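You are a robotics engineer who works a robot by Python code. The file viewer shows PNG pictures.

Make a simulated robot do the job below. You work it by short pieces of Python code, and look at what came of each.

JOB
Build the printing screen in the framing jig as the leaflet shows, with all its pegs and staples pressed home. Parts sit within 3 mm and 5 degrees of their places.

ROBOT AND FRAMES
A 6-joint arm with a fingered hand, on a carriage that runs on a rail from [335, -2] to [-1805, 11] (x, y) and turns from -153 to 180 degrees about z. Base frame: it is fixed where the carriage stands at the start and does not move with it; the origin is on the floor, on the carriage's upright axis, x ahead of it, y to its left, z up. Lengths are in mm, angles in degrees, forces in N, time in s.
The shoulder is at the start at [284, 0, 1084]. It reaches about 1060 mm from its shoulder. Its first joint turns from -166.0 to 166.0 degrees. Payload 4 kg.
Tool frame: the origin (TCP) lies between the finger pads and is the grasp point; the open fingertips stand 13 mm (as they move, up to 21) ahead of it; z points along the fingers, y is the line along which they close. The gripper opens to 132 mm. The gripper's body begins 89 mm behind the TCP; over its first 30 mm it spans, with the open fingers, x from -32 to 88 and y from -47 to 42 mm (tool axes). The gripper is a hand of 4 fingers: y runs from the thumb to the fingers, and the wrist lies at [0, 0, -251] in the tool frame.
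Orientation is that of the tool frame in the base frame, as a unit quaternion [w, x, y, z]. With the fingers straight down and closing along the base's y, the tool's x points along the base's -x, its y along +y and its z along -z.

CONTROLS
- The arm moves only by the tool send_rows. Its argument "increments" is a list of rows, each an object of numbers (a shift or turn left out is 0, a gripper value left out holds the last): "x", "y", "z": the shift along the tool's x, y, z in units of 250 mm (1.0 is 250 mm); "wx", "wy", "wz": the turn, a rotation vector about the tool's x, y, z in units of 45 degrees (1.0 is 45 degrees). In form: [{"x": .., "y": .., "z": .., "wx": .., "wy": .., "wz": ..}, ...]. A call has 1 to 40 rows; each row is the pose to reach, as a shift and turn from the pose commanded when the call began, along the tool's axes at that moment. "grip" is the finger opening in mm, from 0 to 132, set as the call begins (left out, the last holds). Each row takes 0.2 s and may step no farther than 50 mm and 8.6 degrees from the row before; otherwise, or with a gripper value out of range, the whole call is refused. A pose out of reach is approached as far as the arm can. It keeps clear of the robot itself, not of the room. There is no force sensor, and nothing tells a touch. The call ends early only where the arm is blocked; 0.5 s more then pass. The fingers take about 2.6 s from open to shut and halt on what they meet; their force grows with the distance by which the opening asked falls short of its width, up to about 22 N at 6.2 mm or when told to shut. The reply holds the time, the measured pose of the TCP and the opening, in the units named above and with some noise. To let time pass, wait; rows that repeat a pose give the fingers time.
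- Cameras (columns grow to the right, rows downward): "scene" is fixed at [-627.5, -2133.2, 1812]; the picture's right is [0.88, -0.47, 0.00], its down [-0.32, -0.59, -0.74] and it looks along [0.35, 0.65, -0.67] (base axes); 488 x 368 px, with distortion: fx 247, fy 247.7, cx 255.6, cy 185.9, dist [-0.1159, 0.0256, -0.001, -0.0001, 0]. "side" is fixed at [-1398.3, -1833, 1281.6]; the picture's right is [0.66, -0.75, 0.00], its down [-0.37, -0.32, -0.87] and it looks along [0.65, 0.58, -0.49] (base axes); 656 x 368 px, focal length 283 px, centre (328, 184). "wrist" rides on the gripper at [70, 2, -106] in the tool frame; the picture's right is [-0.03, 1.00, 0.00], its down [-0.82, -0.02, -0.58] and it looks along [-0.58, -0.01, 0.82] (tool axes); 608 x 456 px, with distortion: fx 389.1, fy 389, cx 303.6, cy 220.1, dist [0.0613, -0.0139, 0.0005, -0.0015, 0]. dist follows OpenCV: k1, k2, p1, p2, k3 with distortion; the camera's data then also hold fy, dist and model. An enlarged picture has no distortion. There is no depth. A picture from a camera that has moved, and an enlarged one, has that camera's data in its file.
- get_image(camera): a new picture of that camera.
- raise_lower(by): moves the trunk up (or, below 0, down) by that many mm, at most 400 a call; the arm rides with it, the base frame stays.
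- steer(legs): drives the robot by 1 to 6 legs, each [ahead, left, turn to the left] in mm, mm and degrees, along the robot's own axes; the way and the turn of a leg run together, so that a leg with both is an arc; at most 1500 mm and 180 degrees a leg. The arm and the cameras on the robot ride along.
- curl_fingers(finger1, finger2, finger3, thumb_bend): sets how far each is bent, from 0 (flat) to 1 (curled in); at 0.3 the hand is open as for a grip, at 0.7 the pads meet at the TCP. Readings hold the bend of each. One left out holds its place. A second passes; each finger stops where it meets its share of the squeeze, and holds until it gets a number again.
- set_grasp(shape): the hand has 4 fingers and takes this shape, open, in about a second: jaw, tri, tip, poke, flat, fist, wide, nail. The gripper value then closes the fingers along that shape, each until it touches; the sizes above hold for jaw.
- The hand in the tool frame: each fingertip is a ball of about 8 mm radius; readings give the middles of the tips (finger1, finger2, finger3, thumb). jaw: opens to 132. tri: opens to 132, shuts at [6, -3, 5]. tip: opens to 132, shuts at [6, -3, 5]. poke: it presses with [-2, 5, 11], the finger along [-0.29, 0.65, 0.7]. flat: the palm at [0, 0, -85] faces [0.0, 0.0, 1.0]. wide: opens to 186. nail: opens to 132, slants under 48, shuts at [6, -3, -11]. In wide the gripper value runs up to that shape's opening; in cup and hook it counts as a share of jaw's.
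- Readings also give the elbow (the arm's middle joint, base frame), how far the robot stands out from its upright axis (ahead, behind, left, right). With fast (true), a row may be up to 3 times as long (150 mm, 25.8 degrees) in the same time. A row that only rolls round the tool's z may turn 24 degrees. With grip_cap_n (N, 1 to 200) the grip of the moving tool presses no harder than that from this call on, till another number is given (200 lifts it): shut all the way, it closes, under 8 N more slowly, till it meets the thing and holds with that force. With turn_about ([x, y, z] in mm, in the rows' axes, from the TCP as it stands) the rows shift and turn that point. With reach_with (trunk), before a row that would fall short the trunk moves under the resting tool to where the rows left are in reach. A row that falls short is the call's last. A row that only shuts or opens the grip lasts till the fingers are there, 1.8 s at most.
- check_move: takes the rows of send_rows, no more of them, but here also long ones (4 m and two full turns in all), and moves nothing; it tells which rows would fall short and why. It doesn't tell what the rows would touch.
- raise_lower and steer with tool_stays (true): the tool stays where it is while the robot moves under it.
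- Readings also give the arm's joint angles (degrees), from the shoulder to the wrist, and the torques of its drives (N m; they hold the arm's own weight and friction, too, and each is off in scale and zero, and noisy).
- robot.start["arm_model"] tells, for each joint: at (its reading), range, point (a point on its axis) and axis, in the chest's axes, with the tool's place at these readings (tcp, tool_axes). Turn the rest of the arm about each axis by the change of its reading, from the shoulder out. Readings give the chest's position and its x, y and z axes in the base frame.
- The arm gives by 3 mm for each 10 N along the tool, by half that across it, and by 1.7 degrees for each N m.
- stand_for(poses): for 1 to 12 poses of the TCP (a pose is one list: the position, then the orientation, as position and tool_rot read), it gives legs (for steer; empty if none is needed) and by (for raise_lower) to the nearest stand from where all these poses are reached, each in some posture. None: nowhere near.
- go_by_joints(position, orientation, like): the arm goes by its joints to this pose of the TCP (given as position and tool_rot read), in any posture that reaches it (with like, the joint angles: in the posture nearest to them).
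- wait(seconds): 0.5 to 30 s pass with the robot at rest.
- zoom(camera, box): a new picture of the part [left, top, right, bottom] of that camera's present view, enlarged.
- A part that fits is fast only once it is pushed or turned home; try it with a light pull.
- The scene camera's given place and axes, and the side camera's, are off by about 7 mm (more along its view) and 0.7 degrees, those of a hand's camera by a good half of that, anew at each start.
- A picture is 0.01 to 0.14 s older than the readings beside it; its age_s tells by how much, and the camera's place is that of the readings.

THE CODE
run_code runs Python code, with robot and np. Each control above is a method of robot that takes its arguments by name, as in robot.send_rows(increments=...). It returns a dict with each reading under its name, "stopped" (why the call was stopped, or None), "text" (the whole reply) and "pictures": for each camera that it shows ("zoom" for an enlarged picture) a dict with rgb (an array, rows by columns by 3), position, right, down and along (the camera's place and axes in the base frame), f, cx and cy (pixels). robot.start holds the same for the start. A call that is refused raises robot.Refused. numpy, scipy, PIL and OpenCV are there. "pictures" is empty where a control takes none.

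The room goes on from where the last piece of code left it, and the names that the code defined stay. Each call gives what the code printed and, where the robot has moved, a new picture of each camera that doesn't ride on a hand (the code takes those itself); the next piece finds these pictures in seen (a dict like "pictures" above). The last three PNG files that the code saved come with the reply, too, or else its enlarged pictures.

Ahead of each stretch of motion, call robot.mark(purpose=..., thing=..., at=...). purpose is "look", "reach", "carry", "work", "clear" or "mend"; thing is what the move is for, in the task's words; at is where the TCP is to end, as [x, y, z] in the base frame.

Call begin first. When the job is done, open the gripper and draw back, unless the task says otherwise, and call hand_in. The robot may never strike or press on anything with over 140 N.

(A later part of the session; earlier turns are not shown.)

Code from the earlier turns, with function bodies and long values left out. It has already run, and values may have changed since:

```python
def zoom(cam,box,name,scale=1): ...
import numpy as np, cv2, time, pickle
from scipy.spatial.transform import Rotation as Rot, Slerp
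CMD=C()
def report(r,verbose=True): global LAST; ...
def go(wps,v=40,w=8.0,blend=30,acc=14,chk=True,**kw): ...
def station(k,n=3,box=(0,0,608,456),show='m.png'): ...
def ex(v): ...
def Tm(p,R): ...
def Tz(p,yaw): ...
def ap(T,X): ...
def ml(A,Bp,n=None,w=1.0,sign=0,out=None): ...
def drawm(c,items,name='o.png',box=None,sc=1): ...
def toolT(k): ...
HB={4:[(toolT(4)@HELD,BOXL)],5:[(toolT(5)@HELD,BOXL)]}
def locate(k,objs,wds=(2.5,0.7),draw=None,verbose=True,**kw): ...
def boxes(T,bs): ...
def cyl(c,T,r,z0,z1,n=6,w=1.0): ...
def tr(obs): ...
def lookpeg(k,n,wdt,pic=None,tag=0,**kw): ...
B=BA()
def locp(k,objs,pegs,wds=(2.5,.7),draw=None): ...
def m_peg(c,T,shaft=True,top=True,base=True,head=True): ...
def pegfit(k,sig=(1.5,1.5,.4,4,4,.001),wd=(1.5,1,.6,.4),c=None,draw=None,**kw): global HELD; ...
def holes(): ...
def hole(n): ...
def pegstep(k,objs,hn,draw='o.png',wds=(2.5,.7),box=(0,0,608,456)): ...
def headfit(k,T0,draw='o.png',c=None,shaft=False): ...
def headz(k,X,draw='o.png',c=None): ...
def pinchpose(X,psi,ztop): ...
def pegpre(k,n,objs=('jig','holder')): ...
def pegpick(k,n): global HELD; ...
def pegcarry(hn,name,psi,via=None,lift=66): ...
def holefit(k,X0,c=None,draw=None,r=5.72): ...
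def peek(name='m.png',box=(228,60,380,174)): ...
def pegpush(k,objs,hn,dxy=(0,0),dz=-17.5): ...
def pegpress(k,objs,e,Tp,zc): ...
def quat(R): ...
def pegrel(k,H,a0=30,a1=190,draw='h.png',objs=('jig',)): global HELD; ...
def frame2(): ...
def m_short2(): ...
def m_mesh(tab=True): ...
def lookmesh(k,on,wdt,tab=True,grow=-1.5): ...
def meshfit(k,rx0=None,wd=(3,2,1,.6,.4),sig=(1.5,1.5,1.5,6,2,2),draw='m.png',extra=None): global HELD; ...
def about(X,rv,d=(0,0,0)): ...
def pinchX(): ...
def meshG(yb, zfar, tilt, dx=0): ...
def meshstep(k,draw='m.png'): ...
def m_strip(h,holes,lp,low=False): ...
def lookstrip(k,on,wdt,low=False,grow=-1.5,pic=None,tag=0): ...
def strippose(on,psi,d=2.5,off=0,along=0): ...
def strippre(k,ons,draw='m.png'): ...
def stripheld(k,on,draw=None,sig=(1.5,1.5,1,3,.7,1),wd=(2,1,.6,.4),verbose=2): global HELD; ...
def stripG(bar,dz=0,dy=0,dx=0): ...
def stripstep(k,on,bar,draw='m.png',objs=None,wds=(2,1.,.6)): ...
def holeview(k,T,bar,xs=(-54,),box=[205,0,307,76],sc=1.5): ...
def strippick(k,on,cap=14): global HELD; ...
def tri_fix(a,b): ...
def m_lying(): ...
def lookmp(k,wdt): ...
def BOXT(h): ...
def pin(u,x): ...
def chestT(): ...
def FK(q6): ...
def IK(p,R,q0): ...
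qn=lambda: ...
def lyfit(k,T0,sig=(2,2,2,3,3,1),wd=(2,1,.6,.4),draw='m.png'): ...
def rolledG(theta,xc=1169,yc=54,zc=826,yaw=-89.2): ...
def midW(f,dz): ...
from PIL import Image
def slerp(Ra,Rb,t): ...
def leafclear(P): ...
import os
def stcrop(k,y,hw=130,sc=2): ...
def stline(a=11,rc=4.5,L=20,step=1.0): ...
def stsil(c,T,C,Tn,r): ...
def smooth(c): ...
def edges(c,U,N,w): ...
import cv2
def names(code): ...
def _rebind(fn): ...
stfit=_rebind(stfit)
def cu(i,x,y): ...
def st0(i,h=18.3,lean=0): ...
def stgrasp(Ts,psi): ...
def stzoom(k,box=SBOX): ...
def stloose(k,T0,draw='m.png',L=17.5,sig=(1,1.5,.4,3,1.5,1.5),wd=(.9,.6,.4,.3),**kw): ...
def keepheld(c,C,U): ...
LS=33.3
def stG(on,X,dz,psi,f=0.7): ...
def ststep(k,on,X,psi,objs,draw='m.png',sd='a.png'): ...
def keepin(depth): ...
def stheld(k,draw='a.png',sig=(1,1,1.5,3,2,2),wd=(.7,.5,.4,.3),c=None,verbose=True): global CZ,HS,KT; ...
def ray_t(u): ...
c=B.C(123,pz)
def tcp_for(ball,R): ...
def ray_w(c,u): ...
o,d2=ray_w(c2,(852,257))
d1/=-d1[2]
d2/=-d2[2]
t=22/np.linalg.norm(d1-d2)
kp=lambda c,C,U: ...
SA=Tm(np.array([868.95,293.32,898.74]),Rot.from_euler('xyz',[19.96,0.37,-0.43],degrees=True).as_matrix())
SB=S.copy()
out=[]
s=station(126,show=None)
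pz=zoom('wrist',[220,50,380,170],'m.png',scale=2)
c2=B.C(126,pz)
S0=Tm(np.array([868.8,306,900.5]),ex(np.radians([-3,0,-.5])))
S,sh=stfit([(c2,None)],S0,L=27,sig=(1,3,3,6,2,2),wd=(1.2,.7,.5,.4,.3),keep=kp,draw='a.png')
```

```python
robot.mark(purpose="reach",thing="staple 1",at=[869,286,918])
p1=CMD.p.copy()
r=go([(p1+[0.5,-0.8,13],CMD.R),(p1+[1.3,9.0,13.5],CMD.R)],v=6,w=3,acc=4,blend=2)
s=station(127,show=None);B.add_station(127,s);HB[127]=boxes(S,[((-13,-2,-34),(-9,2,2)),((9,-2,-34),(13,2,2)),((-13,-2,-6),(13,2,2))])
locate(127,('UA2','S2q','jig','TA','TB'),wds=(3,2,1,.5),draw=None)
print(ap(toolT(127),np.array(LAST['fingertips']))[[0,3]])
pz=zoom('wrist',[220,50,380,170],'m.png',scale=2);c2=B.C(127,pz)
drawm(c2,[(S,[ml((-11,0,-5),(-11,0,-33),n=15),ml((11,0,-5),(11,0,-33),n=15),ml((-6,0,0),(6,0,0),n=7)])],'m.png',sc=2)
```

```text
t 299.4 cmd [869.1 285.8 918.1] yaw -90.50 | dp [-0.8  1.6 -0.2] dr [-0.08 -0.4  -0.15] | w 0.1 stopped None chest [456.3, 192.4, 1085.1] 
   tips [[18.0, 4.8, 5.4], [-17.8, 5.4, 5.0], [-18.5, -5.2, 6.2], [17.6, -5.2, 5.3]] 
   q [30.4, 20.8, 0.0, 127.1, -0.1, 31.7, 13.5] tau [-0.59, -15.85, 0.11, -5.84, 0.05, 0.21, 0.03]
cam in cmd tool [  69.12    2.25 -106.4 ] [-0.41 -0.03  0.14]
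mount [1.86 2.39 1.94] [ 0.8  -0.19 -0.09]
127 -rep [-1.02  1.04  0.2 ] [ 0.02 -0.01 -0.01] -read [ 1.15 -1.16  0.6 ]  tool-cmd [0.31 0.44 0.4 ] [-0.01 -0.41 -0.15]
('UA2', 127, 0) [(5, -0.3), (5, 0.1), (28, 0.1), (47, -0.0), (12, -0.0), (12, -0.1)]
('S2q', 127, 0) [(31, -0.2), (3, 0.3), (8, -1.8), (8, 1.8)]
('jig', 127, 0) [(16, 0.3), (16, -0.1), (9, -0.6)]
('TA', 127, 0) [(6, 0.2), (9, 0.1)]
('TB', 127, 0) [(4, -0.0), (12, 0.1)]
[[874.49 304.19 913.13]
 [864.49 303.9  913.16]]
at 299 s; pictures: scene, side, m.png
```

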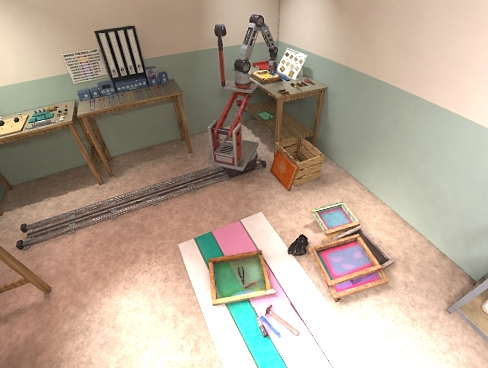

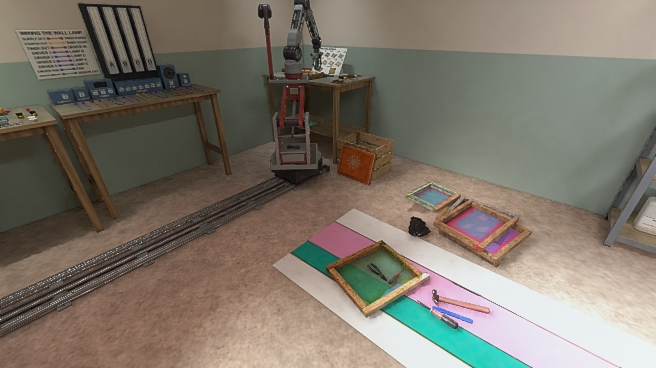

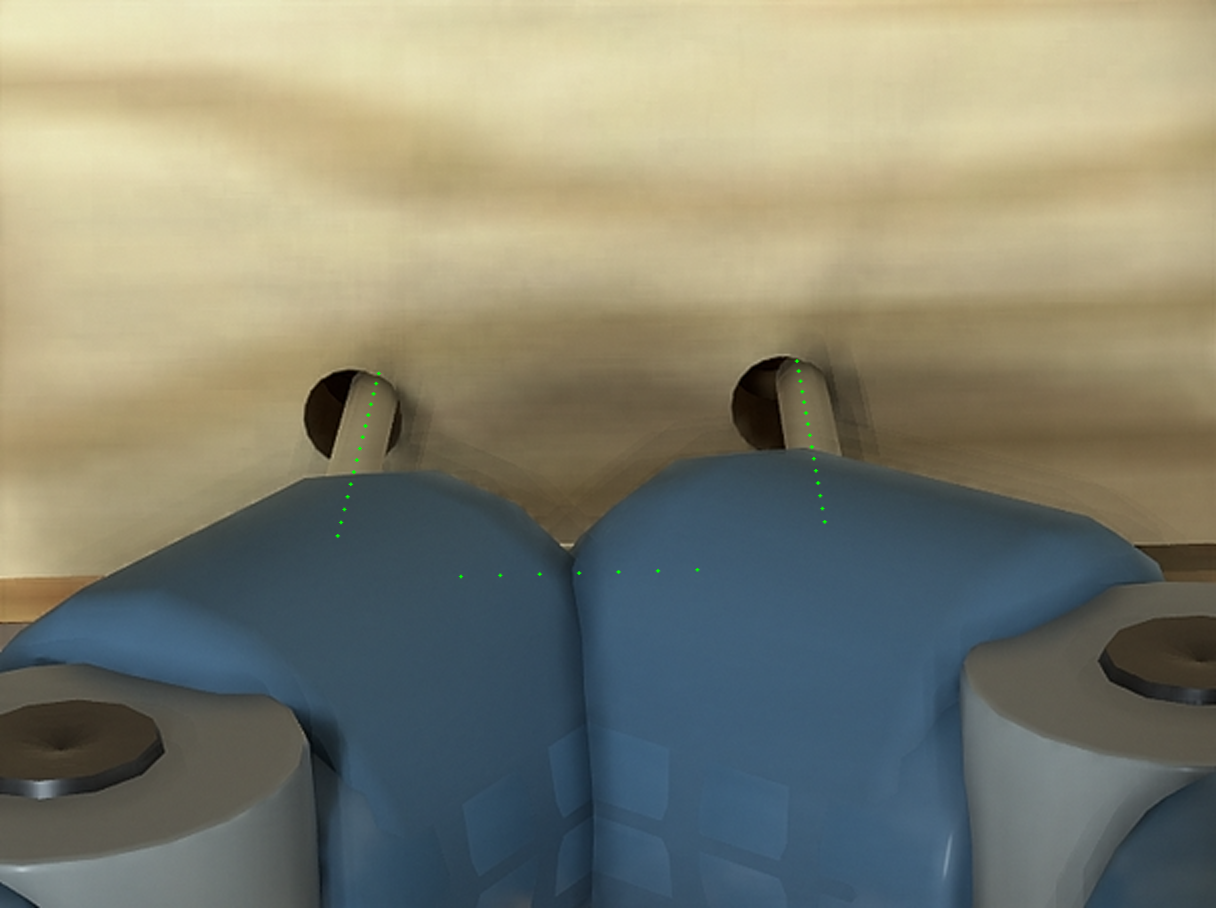

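```python
kp2=lambda c,C,U: U[:,1]*2<462-0.045*(U[:,0]*2-350)
S1_,sh=stfit([(c2,None)],S,L=27,sig=(.5,4,.05,8,1,1),wd=(.7,.5,.4,.3),keep=kp2);print('tips',ap(S1_,[0,0,-LS]))
assert abs(S1_[1,3]-305.5)<2.5
robot.mark(purpose="work",thing="staple 1",at=[868,287,890])
p1=CMD.p.copy()
r=go([(p1+[-0.6,1.1,-2.2],CMD.R),(p1+[-1.0,0.8,-11],CMD.R)],v=2.5,w=3,acc=3,blend=1)
s=station(128,show=None);B.add_station(128,s);HB[128]=HB[127]
locate(128,('UA2','S2q','jig','TA','TB'),wds=(3,2,1,.5),draw=None)
print(ap(toolT(128),np.array(LAST['fingertips']))[[0,3]])
pz=zoom('wrist',[220,50,380,170],'m.png',scale=2);c2=B.C(128,pz)
```

```text
p [868.97 305.66 900.64] rpy [-2.15  0.2  -0.35] shape [11.    5.    1.27] n 38 med 0.01 sd [0.09 0.23 0.05 0.57 0.18 0.99]
tips [868.85 304.4  867.36]
t 300.7 cmd [868.1 286.6 907.1] yaw -90.50 | dp [-0.9  0.1  0.8] dr [ 0.24 -0.57 -0.23] | w 0.1 stopped None chest [456.2, 192.3, 1085.2] 
   tips [[18.0, 4.8, 5.4], [-17.8, 5.4, 5.0], [-18.5, -5.2, 6.2], [17.6, -5.2, 5.3]] 
   q [30.4, 21.8, 0.0, 127.7, 0.2, 29.9, 13.3] tau [-0.69, -14.54, 0.22, -4.38, 0.04, 0.1, 0.05]
cam in cmd tool [  68.49   -0.34 -107.9 ] [-0.42  0.16  0.13]
mount [1.86 2.38 1.93] [ 0.8  -0.19 -0.09]
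128 -rep [ 0.82  0.68 -0.14] [ 0.02 -0.08 -0.07] -read [ 0.6  -0.28  0.54]  tool-cmd [-0.35 -0.18  1.34] [ 0.17 -0.5  -0.21]
('UA2', 128, 0) [(2, -0.2), (22, 0.2), (47, -0.0), (12, 0.0), (12, -0.0)]
('S2q', 128, 0) [(25, -0.1), (8, -1.8), (8, 2.0)]
('jig', 128, 0) [(16, 0.3), (16, -0.3), (4, -0.7)]
('TA', 128, 0) [(6, 0.0), (7, 0.1)]
('TB', 128, 0) [(5, 0.1), (9, 0.1)]
[[872.86 304.38 903.14]
 [862.86 304.1  903.15]]
at 301 s; pictures: scene, side, m.png
```

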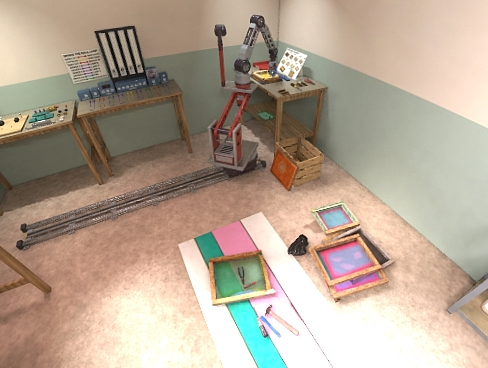

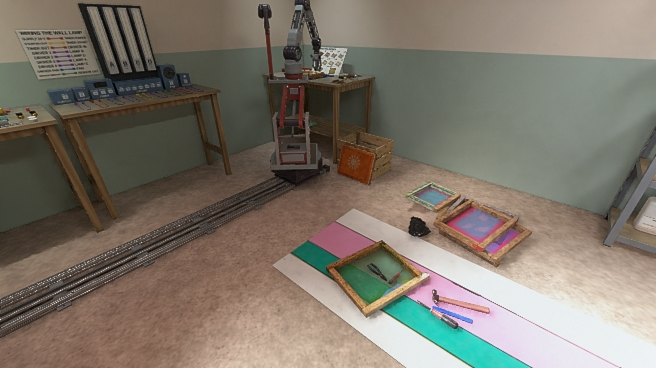

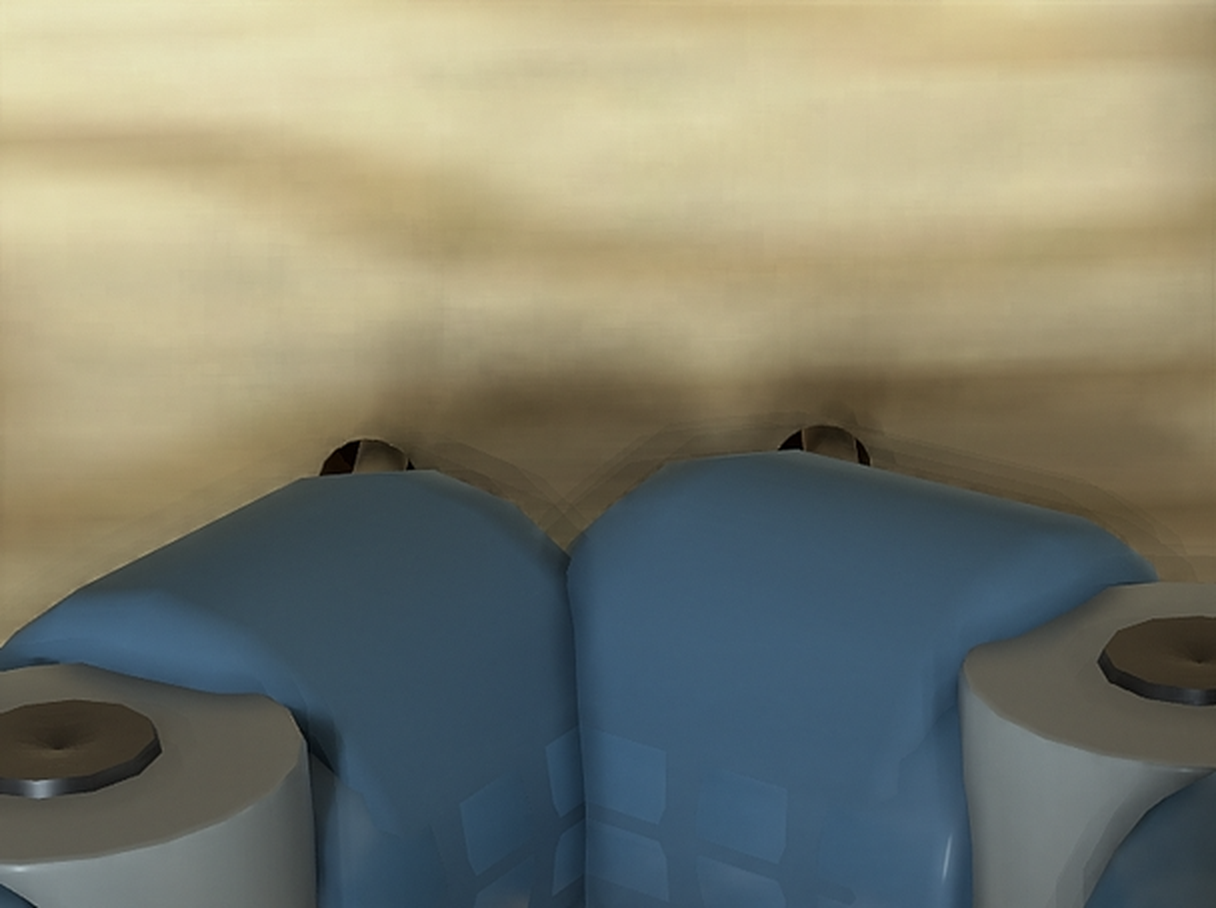

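```python
def force():
    return np.array(LAST['joint torques'])[[1,3]]
for dz in (9,7):
    r=go([(CMD.p+[0,0.15,-dz],CMD.R)],v=3,w=3,acc=3)
    if force()[0]>-10: break
s=station(129,show=None);B.add_station(129,s);HB[129]=HB[127]
locate(129,('UA2','S2q','jig','TA','TB'),wds=(3,2,1,.5),draw='a.png')
print(ap(toolT(129),np.array(LAST['fingertips']))[[0,3]])
```

```text
t 301.7 cmd [868.1 286.8 898.1] yaw -90.50 | dp [-1.2  0.8  4.4] dr [ 0.4  -0.57 -0.15] | w 0.1 stopped None chest [456.0, 192.1, 1085.3] 
   tips [[18.0, 4.8, 5.4], [-17.8, 5.4, 5.0], [-18.5, -5.2, 6.2], [17.6, -5.2, 5.3]] 
   q [30.3, 22.5, 0.0, 127.8, 0.5, 29.1, 13.2] tau [-1.56, -11.13, 0.01, -3.45, 0.18, -0.22, 0.09]
t 302.5 cmd [868.1 286.9 891.1] yaw -90.50 | dp [-0.8  2.1  5.8] dr [ 0.56 -0.57 -0.15] | w 0.1 stopped None chest [455.9, 192.1, 1085.3] 
   tips [[18.0, 4.8, 5.4], [-17.8, 5.4, 5.0], [-18.5, -5.2, 6.2], [17.5, -5.3, 4.2]] 
   q [30.4, 23.2, 0.0, 128.0, 0.7, 28.3, 12.9] tau [-1.8, -9.72, 0.05, -2.33, 0.29, -0.39, 0.06]
cam in cmd tool [  68.      0.16 -112.5 ] [-0.59  0.41  0.26]
mount [1.86 2.38 1.93] [ 0.8  -0.19 -0.09]
129 -rep [0.33 1.11 0.9 ] [ 0.09 -0.01  0.05] -read [ 0.68 -1.74  0.79]  tool-cmd [-0.16  0.35  6.59] [ 0.5  -0.6  -0.21]
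('UA2', 129, 0) [(17, 0.3), (47, 0.2), (12, -0.1), (12, 0.1)]
('S2q', 129, 0) [(18, -0.6), (8, -2.0), (8, 2.4)]
('jig', 129, 0) [(16, -0.2), (16, -0.2)]
('TA', 129, 0) [(7, 0.1), (5, -0.8)]
('TB', 129, 0) [(5, 0.2), (7, 0.7)]
[[873.06 305.24 892.5 ]
 [862.94 304.86 893.59]]
at 303 s; pictures: scene, side, a.png
```

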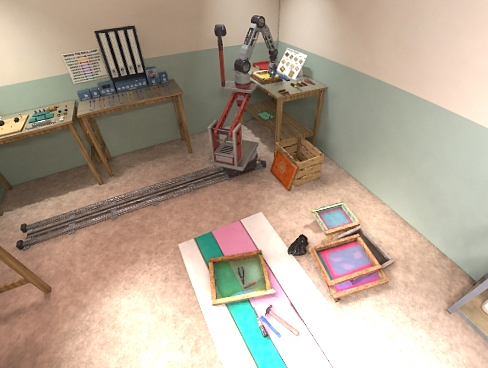

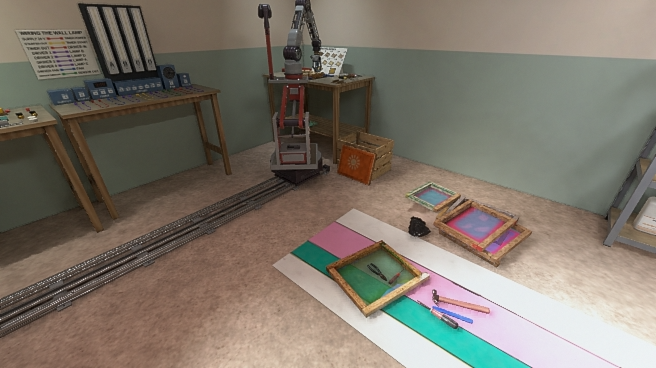

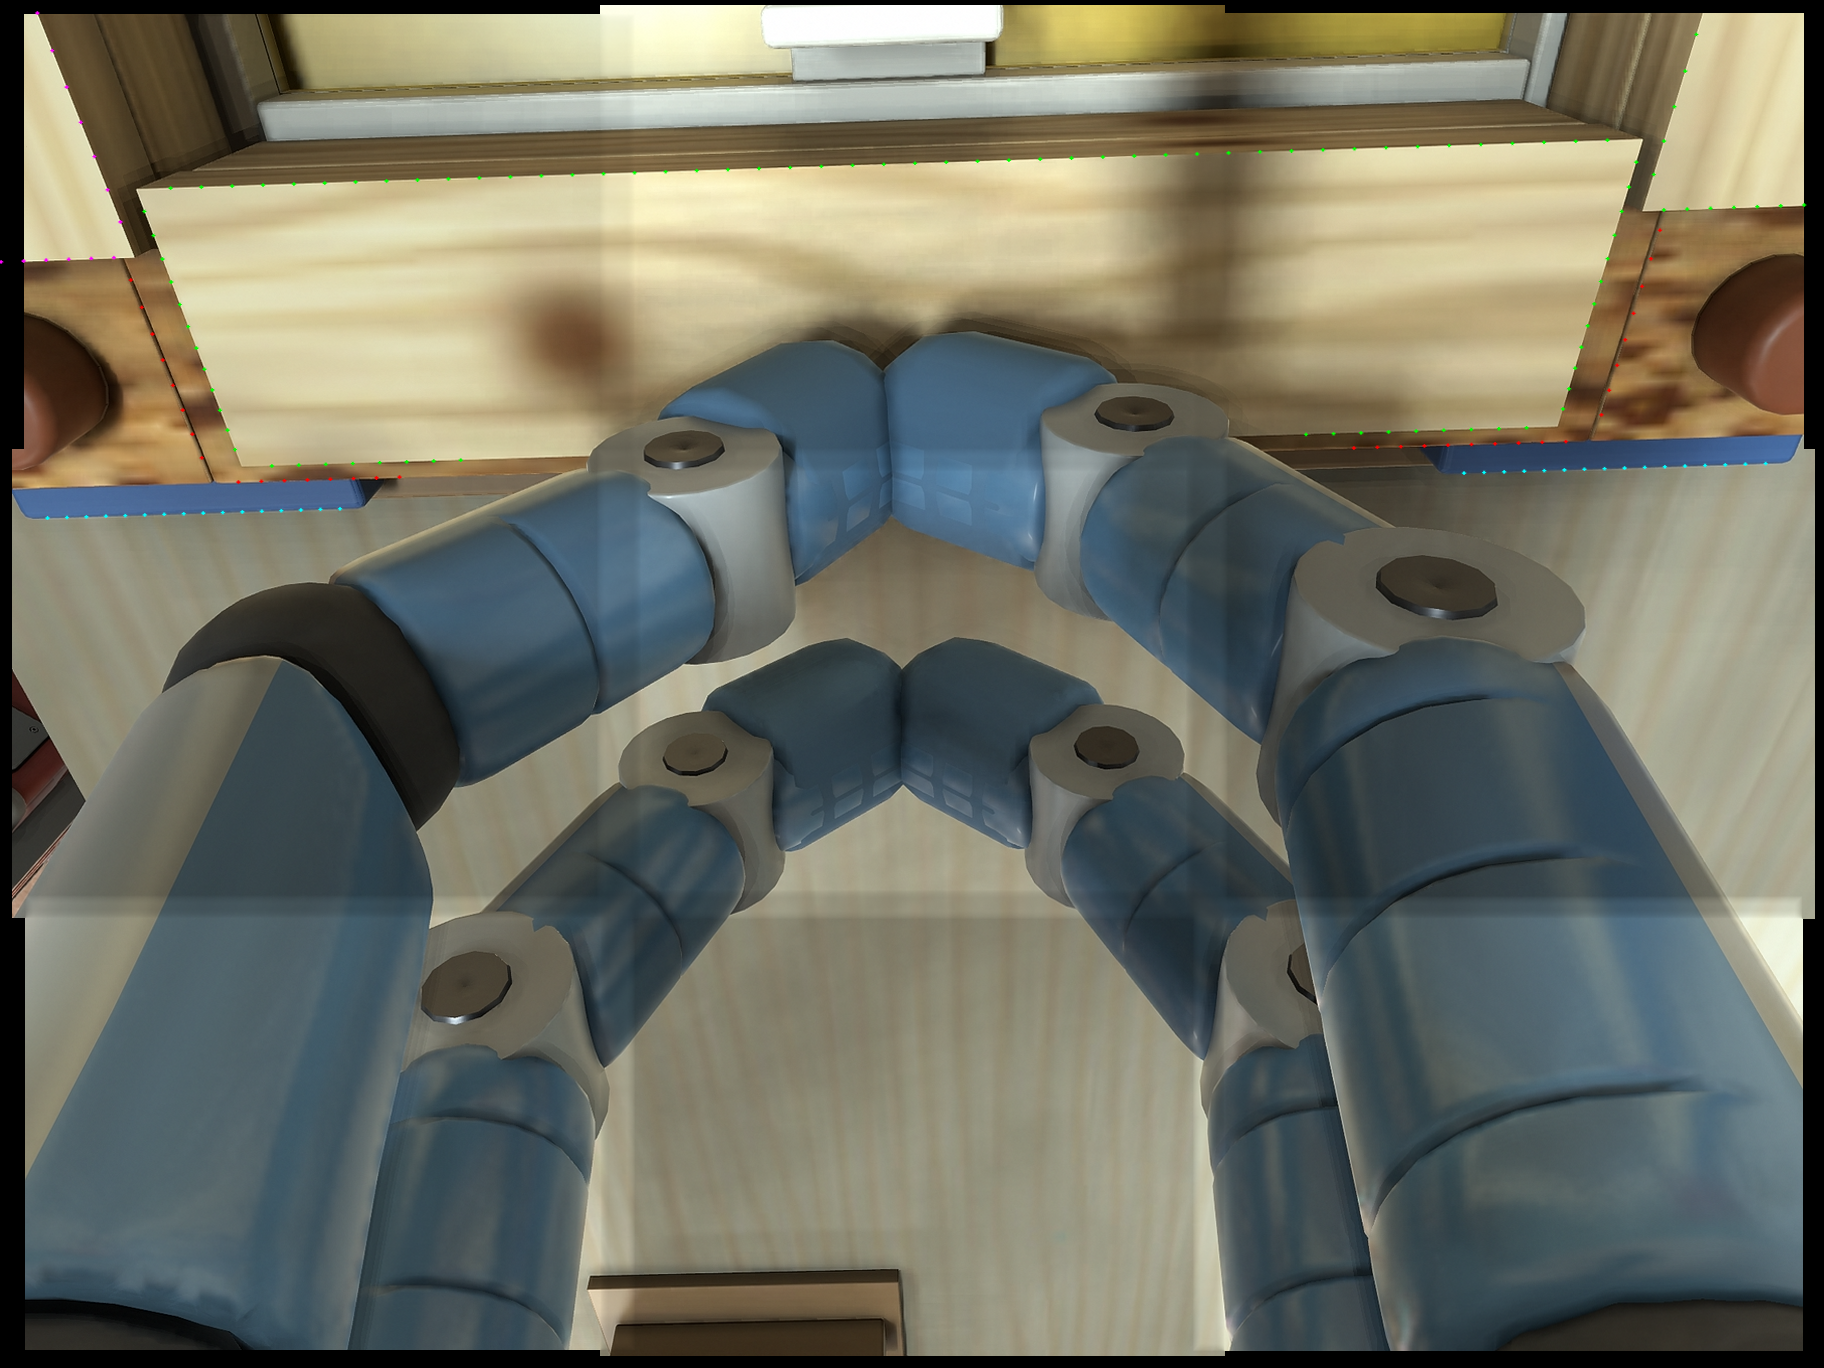

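```python
LOG=[]
def presslog(): 
    z=LAST['position'][2];tau=LAST['joint torques'][1];LOG.append((CMD.p[2],z,tau));print('   cmd %.1f read %.1f tau %.1f'%LOG[-1])
presslog()
for dz in (6,5):
    z0=LAST['position'][2]
    r=go([(CMD.p+[0,-0.25,-dz],CMD.R)],v=3,w=3,acc=3);presslog()
    if LAST['joint torques'][1]>-3: break
s=station(130,show=None);B.add_station(130,s);HB[130]=HB[127]
locate(130,('UA2','S2q','jig','TA','TB'),wds=(3,2,1,.5),draw='a.png')
print(ap(toolT(130),np.array(LAST['fingertips']))[[0,3]])
```

```text
cmd 891.1 read 896.9 tau -9.7
t 303.6 cmd [868.1 286.7 885.1] yaw -90.50 | dp [-0.2 -1.2 11.3] dr [ 0.89 -0.41 -0.07] | w 0.1 stopped None chest [455.3, 193.2, 1085.2] 
   tips [[17.8, 3.5, 3.4], [-17.8, 5.4, 5.0], [-18.5, -5.2, 6.2], [17.5, -5.3, 4.2]] 
   q [30.7, 23.4, 0.0, 127.9, 1.6, 28.1, 11.7] tau [-1.2, -5.26, 0.11, -2.05, 0.04, -0.98, 0.15]
   cmd 885.1 read 896.4 tau -5.3
t 304.5 cmd [868.1 286.4 880.1] yaw -90.50 | dp [ 0.1  1.4 15.9] dr [ 1.29 -0.49 -0.15] | w 0.1 stopped None chest [455.1, 193.0, 1085.2] 
   tips [[17.8, 3.5, 3.4], [-17.8, 5.4, 5.0], [-18.5, -5.2, 6.2], [17.5, -5.3, 4.2]] 
   q [30.9, 23.5, 0.0, 128.0, 2.4, 27.9, 10.7] tau [-2.34, -0.77, 0.18, 0.87, 0.07, -1.03, 0.16]
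   cmd 880.1 read 896.0 tau -0.8
cam in cmd tool [  68.3     0.76 -123.6 ] [-0.53  1.2   0.13]
mount [1.87 2.38 1.93] [ 0.8  -0.19 -0.09]
130 -rep [ 0.18 -0.47  0.26] [ 0.11 -0.02  0.01] -read [ 0.26 -0.8   0.17]  tool-cmd [ 0.32  0.59 16.07] [ 1.31 -0.55 -0.12]
('UA2', 130, 0) [(17, 0.4), (47, 0.3), (12, -0.1), (12, 0.0)]
('S2q', 130, 0) [(18, -0.6), (8, -2.2), (8, 2.5)]
('jig', 130, 0) [(16, -0.6), (16, -0.8)]
('TA', 130, 0) [(7, 0.1), (4, -0.9)]
('TB', 130, 0) [(5, 0.7), (7, 1.2)]
[[872.18 304.83 893.22]
 [863.39 304.65 892.33]]
at 304 s; pictures: scene, side, a.png
```

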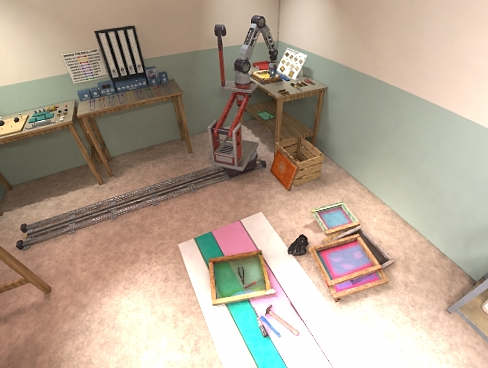

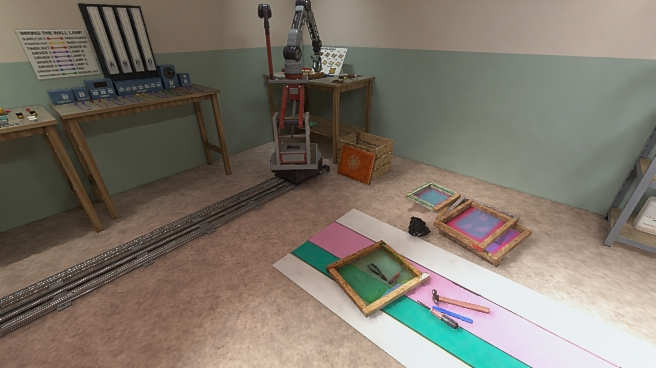

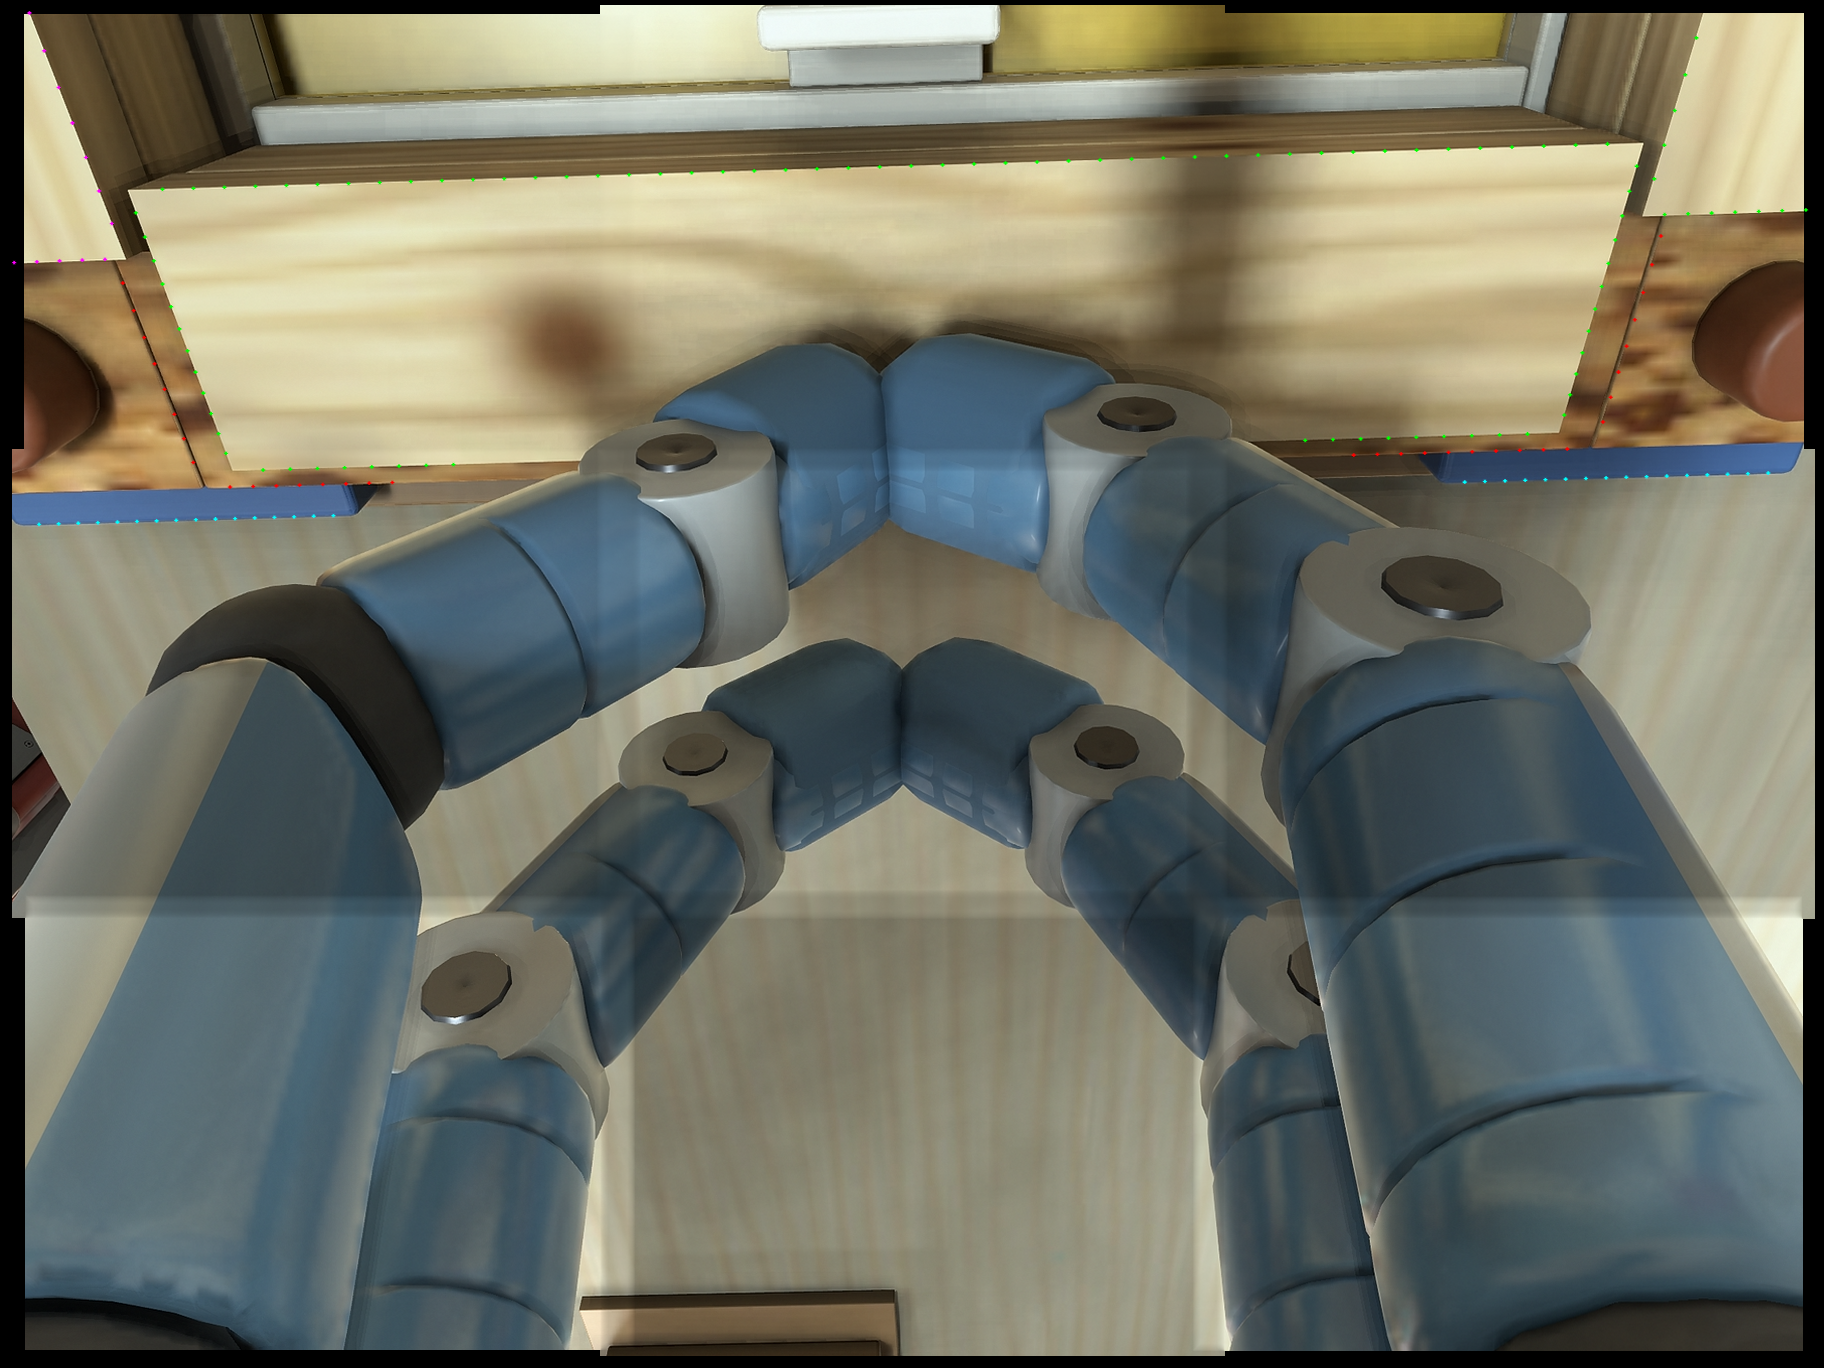

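```python
for k in (129,130):
    for key in [e for e in B.eo if e[1]==k]: B.eo.pop(key)
    B.cam.pop(k)
robot.mark(purpose="clear",thing="staple 1",at=[868,286,908])
r=go([(CMD.p+[0,0,28],CMD.R)],v=9,w=3,acc=5)
r=go([(CMD.p+[3,-9,6],CMD.R)],v=9,w=3,acc=5,grip=36)
s=station(131,show=None);B.add_station(131,s)
S0=Tz([867.8,304.5,886],-.5);HB[131]=boxes(S0,[((-13,-2,-34),(-9,2,2)),((9,-2,-34),(13,2,2)),((-13,-2,-6),(13,2,2))])
locate(131,('UA2','S2q','jig','TA','TB'),wds=(3,2,1,.5),draw='a.png')
c2=stzoom(131,[230,60,358,156])
S,sh=stfit([(c2,None)],S0,L=12,sig=(1,1,3,2,2,2),wd=(1.2,.7,.5,.4,.3),draw='m.png');print('tips',ap(S,[0,0,-LS]))
print(sorted(os.listdir('.')))
```

```text
t 305.9 cmd [868.1 286.4 908.1] yaw -90.50 | dp [-0.2  0.1 -0.6] dr [ 0.16 -0.32 -0.07] | w 0.1 stopped None chest [455.2, 193.8, 1085.4] 
   tips [[18.5, 4.0, 5.5], [-17.8, 5.4, 5.0], [-18.5, -5.2, 6.2], [17.5, -5.3, 4.2]] 
   q [30.3, 21.8, 0.0, 127.6, -0.1, 30.2, 13.6] tau [-1.23, -16.58, -0.13, -5.79, -0.09, 0.17, 0.13]
t 306.9 cmd [871.1 277.4 914.1] yaw -90.50 | dp [ 0.8  1.7 -0.5] dr [ 0.16 -0.32 -0.07] | w 36.8 stopped None chest [455.2, 193.8, 1085.4] 
   tips [[17.6, 26.1, 5.5], [-17.7, 26.1, 5.5], [-18.3, -26.2, 5.4], [17.5, -26.3, 5.2]] 
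   q [31.5, 21.2, 0.0, 127.1, 0.0, 31.3, 12.4] tau [-1.32, -15.87, 0.06, -5.83, -0.09, 0.01, 0.09]
cam in cmd tool [  70.01    1.45 -107.2 ] [-0.38  0.11  0.16]
mount [1.85 2.38 1.93] [ 0.8  -0.18 -0.09]
131 -rep [-0.27  0.42  0.19] [ 0.06 -0.01  0.01] -read [-0.53 -0.66  1.48]  tool-cmd [0.23 1.03 0.98] [ 0.16 -0.4  -0.16]
('UA2', 131, 0) [(41, 0.4), (47, 0.1), (12, -0.1), (12, -0.0)]
('S2q', 131, 0) [(41, -0.4), (1, 0.7), (8, -1.6), (8, 1.9)]
('jig', 131, 0) [(16, 0.0), (16, -0.3), (1, 0.1), (16, -0.9)]
('TA', 131, 0) [(4, 0.1), (6, -1.0)]
('TB', 131, 0) [(2, 0.5), (11, 1.4)]
p [868.26 304.33 884.5 ] rpy [ 0.63  0.25 -0.46] shape [11.    5.    1.27] n 72 med 0.026 sd [0.04 0.06 0.19 0.37 0.28 0.09]
tips [868.11 304.7  851.2 ]
['.link', '.mark', '.new', '.shown', 'a.png', 'b.png', 'c.png', 'h.png', 'm.png', 'm0.png', 'now.json', 'o.png', 'o2.png', 'pics', 'printed.txt', 't1.png', 't2.png', 'w.png', 'w0.png', 'w1.png', 'z1.png', 'z19.png', 'z2.png', 'z3.png', 'z5.png', 'z58.png', 'z59.png', 'z9.png']
at 307 s; pictures: scene, side, a.png, m.png
```

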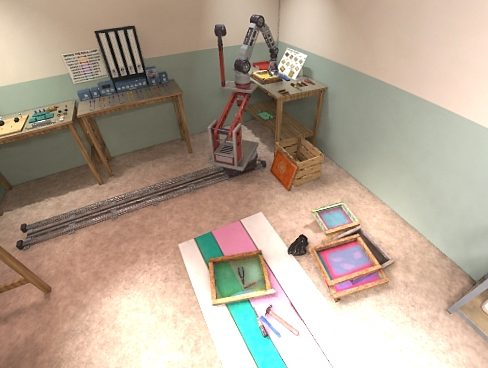

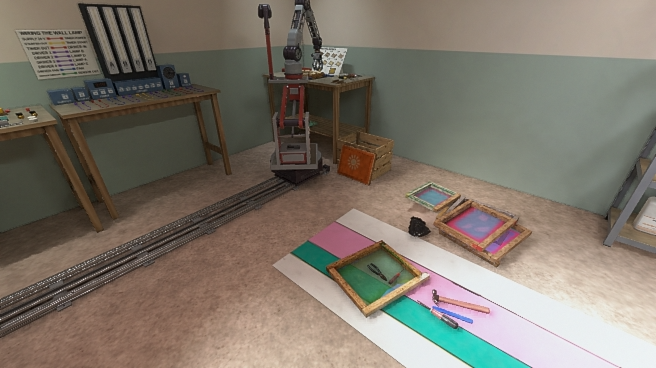

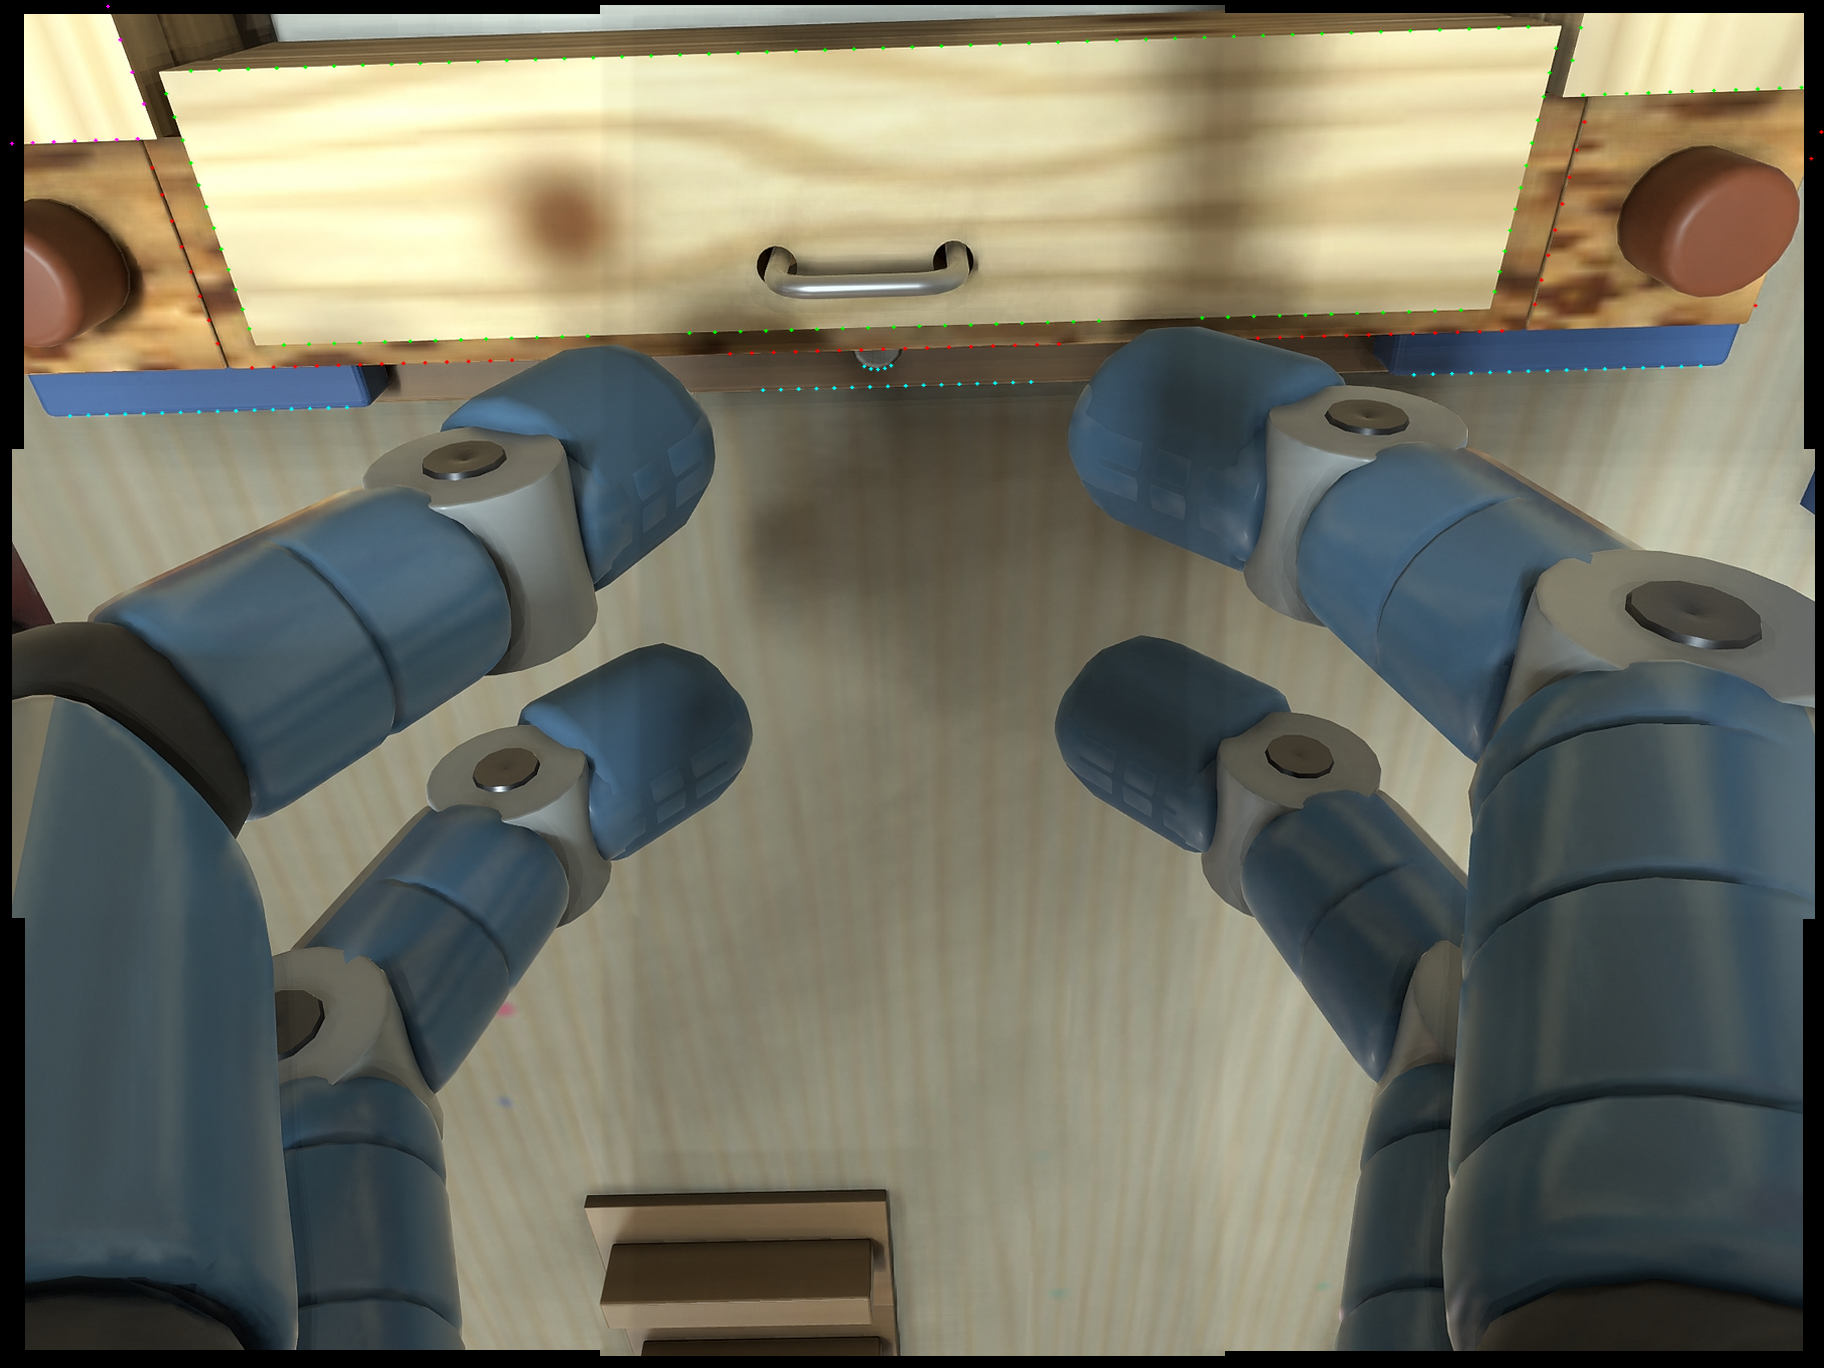

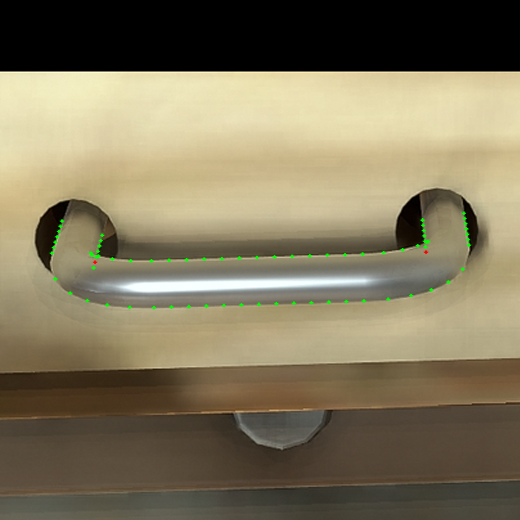

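```python
fl=sorted(os.listdir('pics'));print(len(fl),fl[:60])
names_=[f for f in sorted(os.listdir('.')) if f.endswith('.png') and f not in('a.png','m.png')]
sh_=Image.new('RGB',(5*360,4*280))
for i,f_ in enumerate(names_[:20]):
    im=Image.open(f_).convert('RGB');im.thumbnail((356,276));sh_.paste(im,(360*(i%5),280*(i//5)))
print(names_);sh_.save('m.png')
```

```text
3336 ['000_scene.json', '000_scene.png', '000_side.json', '000_side.png', '000_wrist.json', '000_wrist.png', '001_scene.json', '001_scene.png', '001_side.json', '001_side.png', '002_zoom.json', '002_zoom.png', '003_zoom.json', '003_zoom.png', '004_wrist.json', '004_wrist.png', '005_zoom.json', '005_zoom.png', '006_zoom.json', '006_zoom.png', '007_zoom.json', '007_zoom.png', '008_wrist.json', '008_wrist.png', '009_zoom.json', '009_zoom.png', '010_zoom.json', '010_zoom.png', '011_zoom.json', '011_zoom.png', '012_zoom.json', '012_zoom.png', '014_scene.json', '014_scene.png', '014_side.json', '014_side.png', '016_zoom.json', '016_zoom.png', '017_zoom.json', '017_zoom.png', '018_scene.json', '018_scene.png', '018_side.json', '018_side.png', '027_scene.json', '027_scene.png', '027_side.json', '027_side.png', '029_wrist.json', '029_wrist.png', '030_scene.json', '030_scene.png', '030_side.json', '030_side.png', '031_zoom.json', '031_zoom.png', '032_zoom.json', '032_zoom.png', '033_zoom.json', '033_zoom.png']
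['b.png', 'c.png', 'h.png', 'm0.png', 'o.png', 'o2.png', 't1.png', 't2.png', 'w.png', 'w0.png', 'w1.png', 'z1.png', 'z19.png', 'z2.png', 'z3.png', 'z5.png', 'z58.png', 'z59.png', 'z9.png']
at 307 s; pictures: m.png
```

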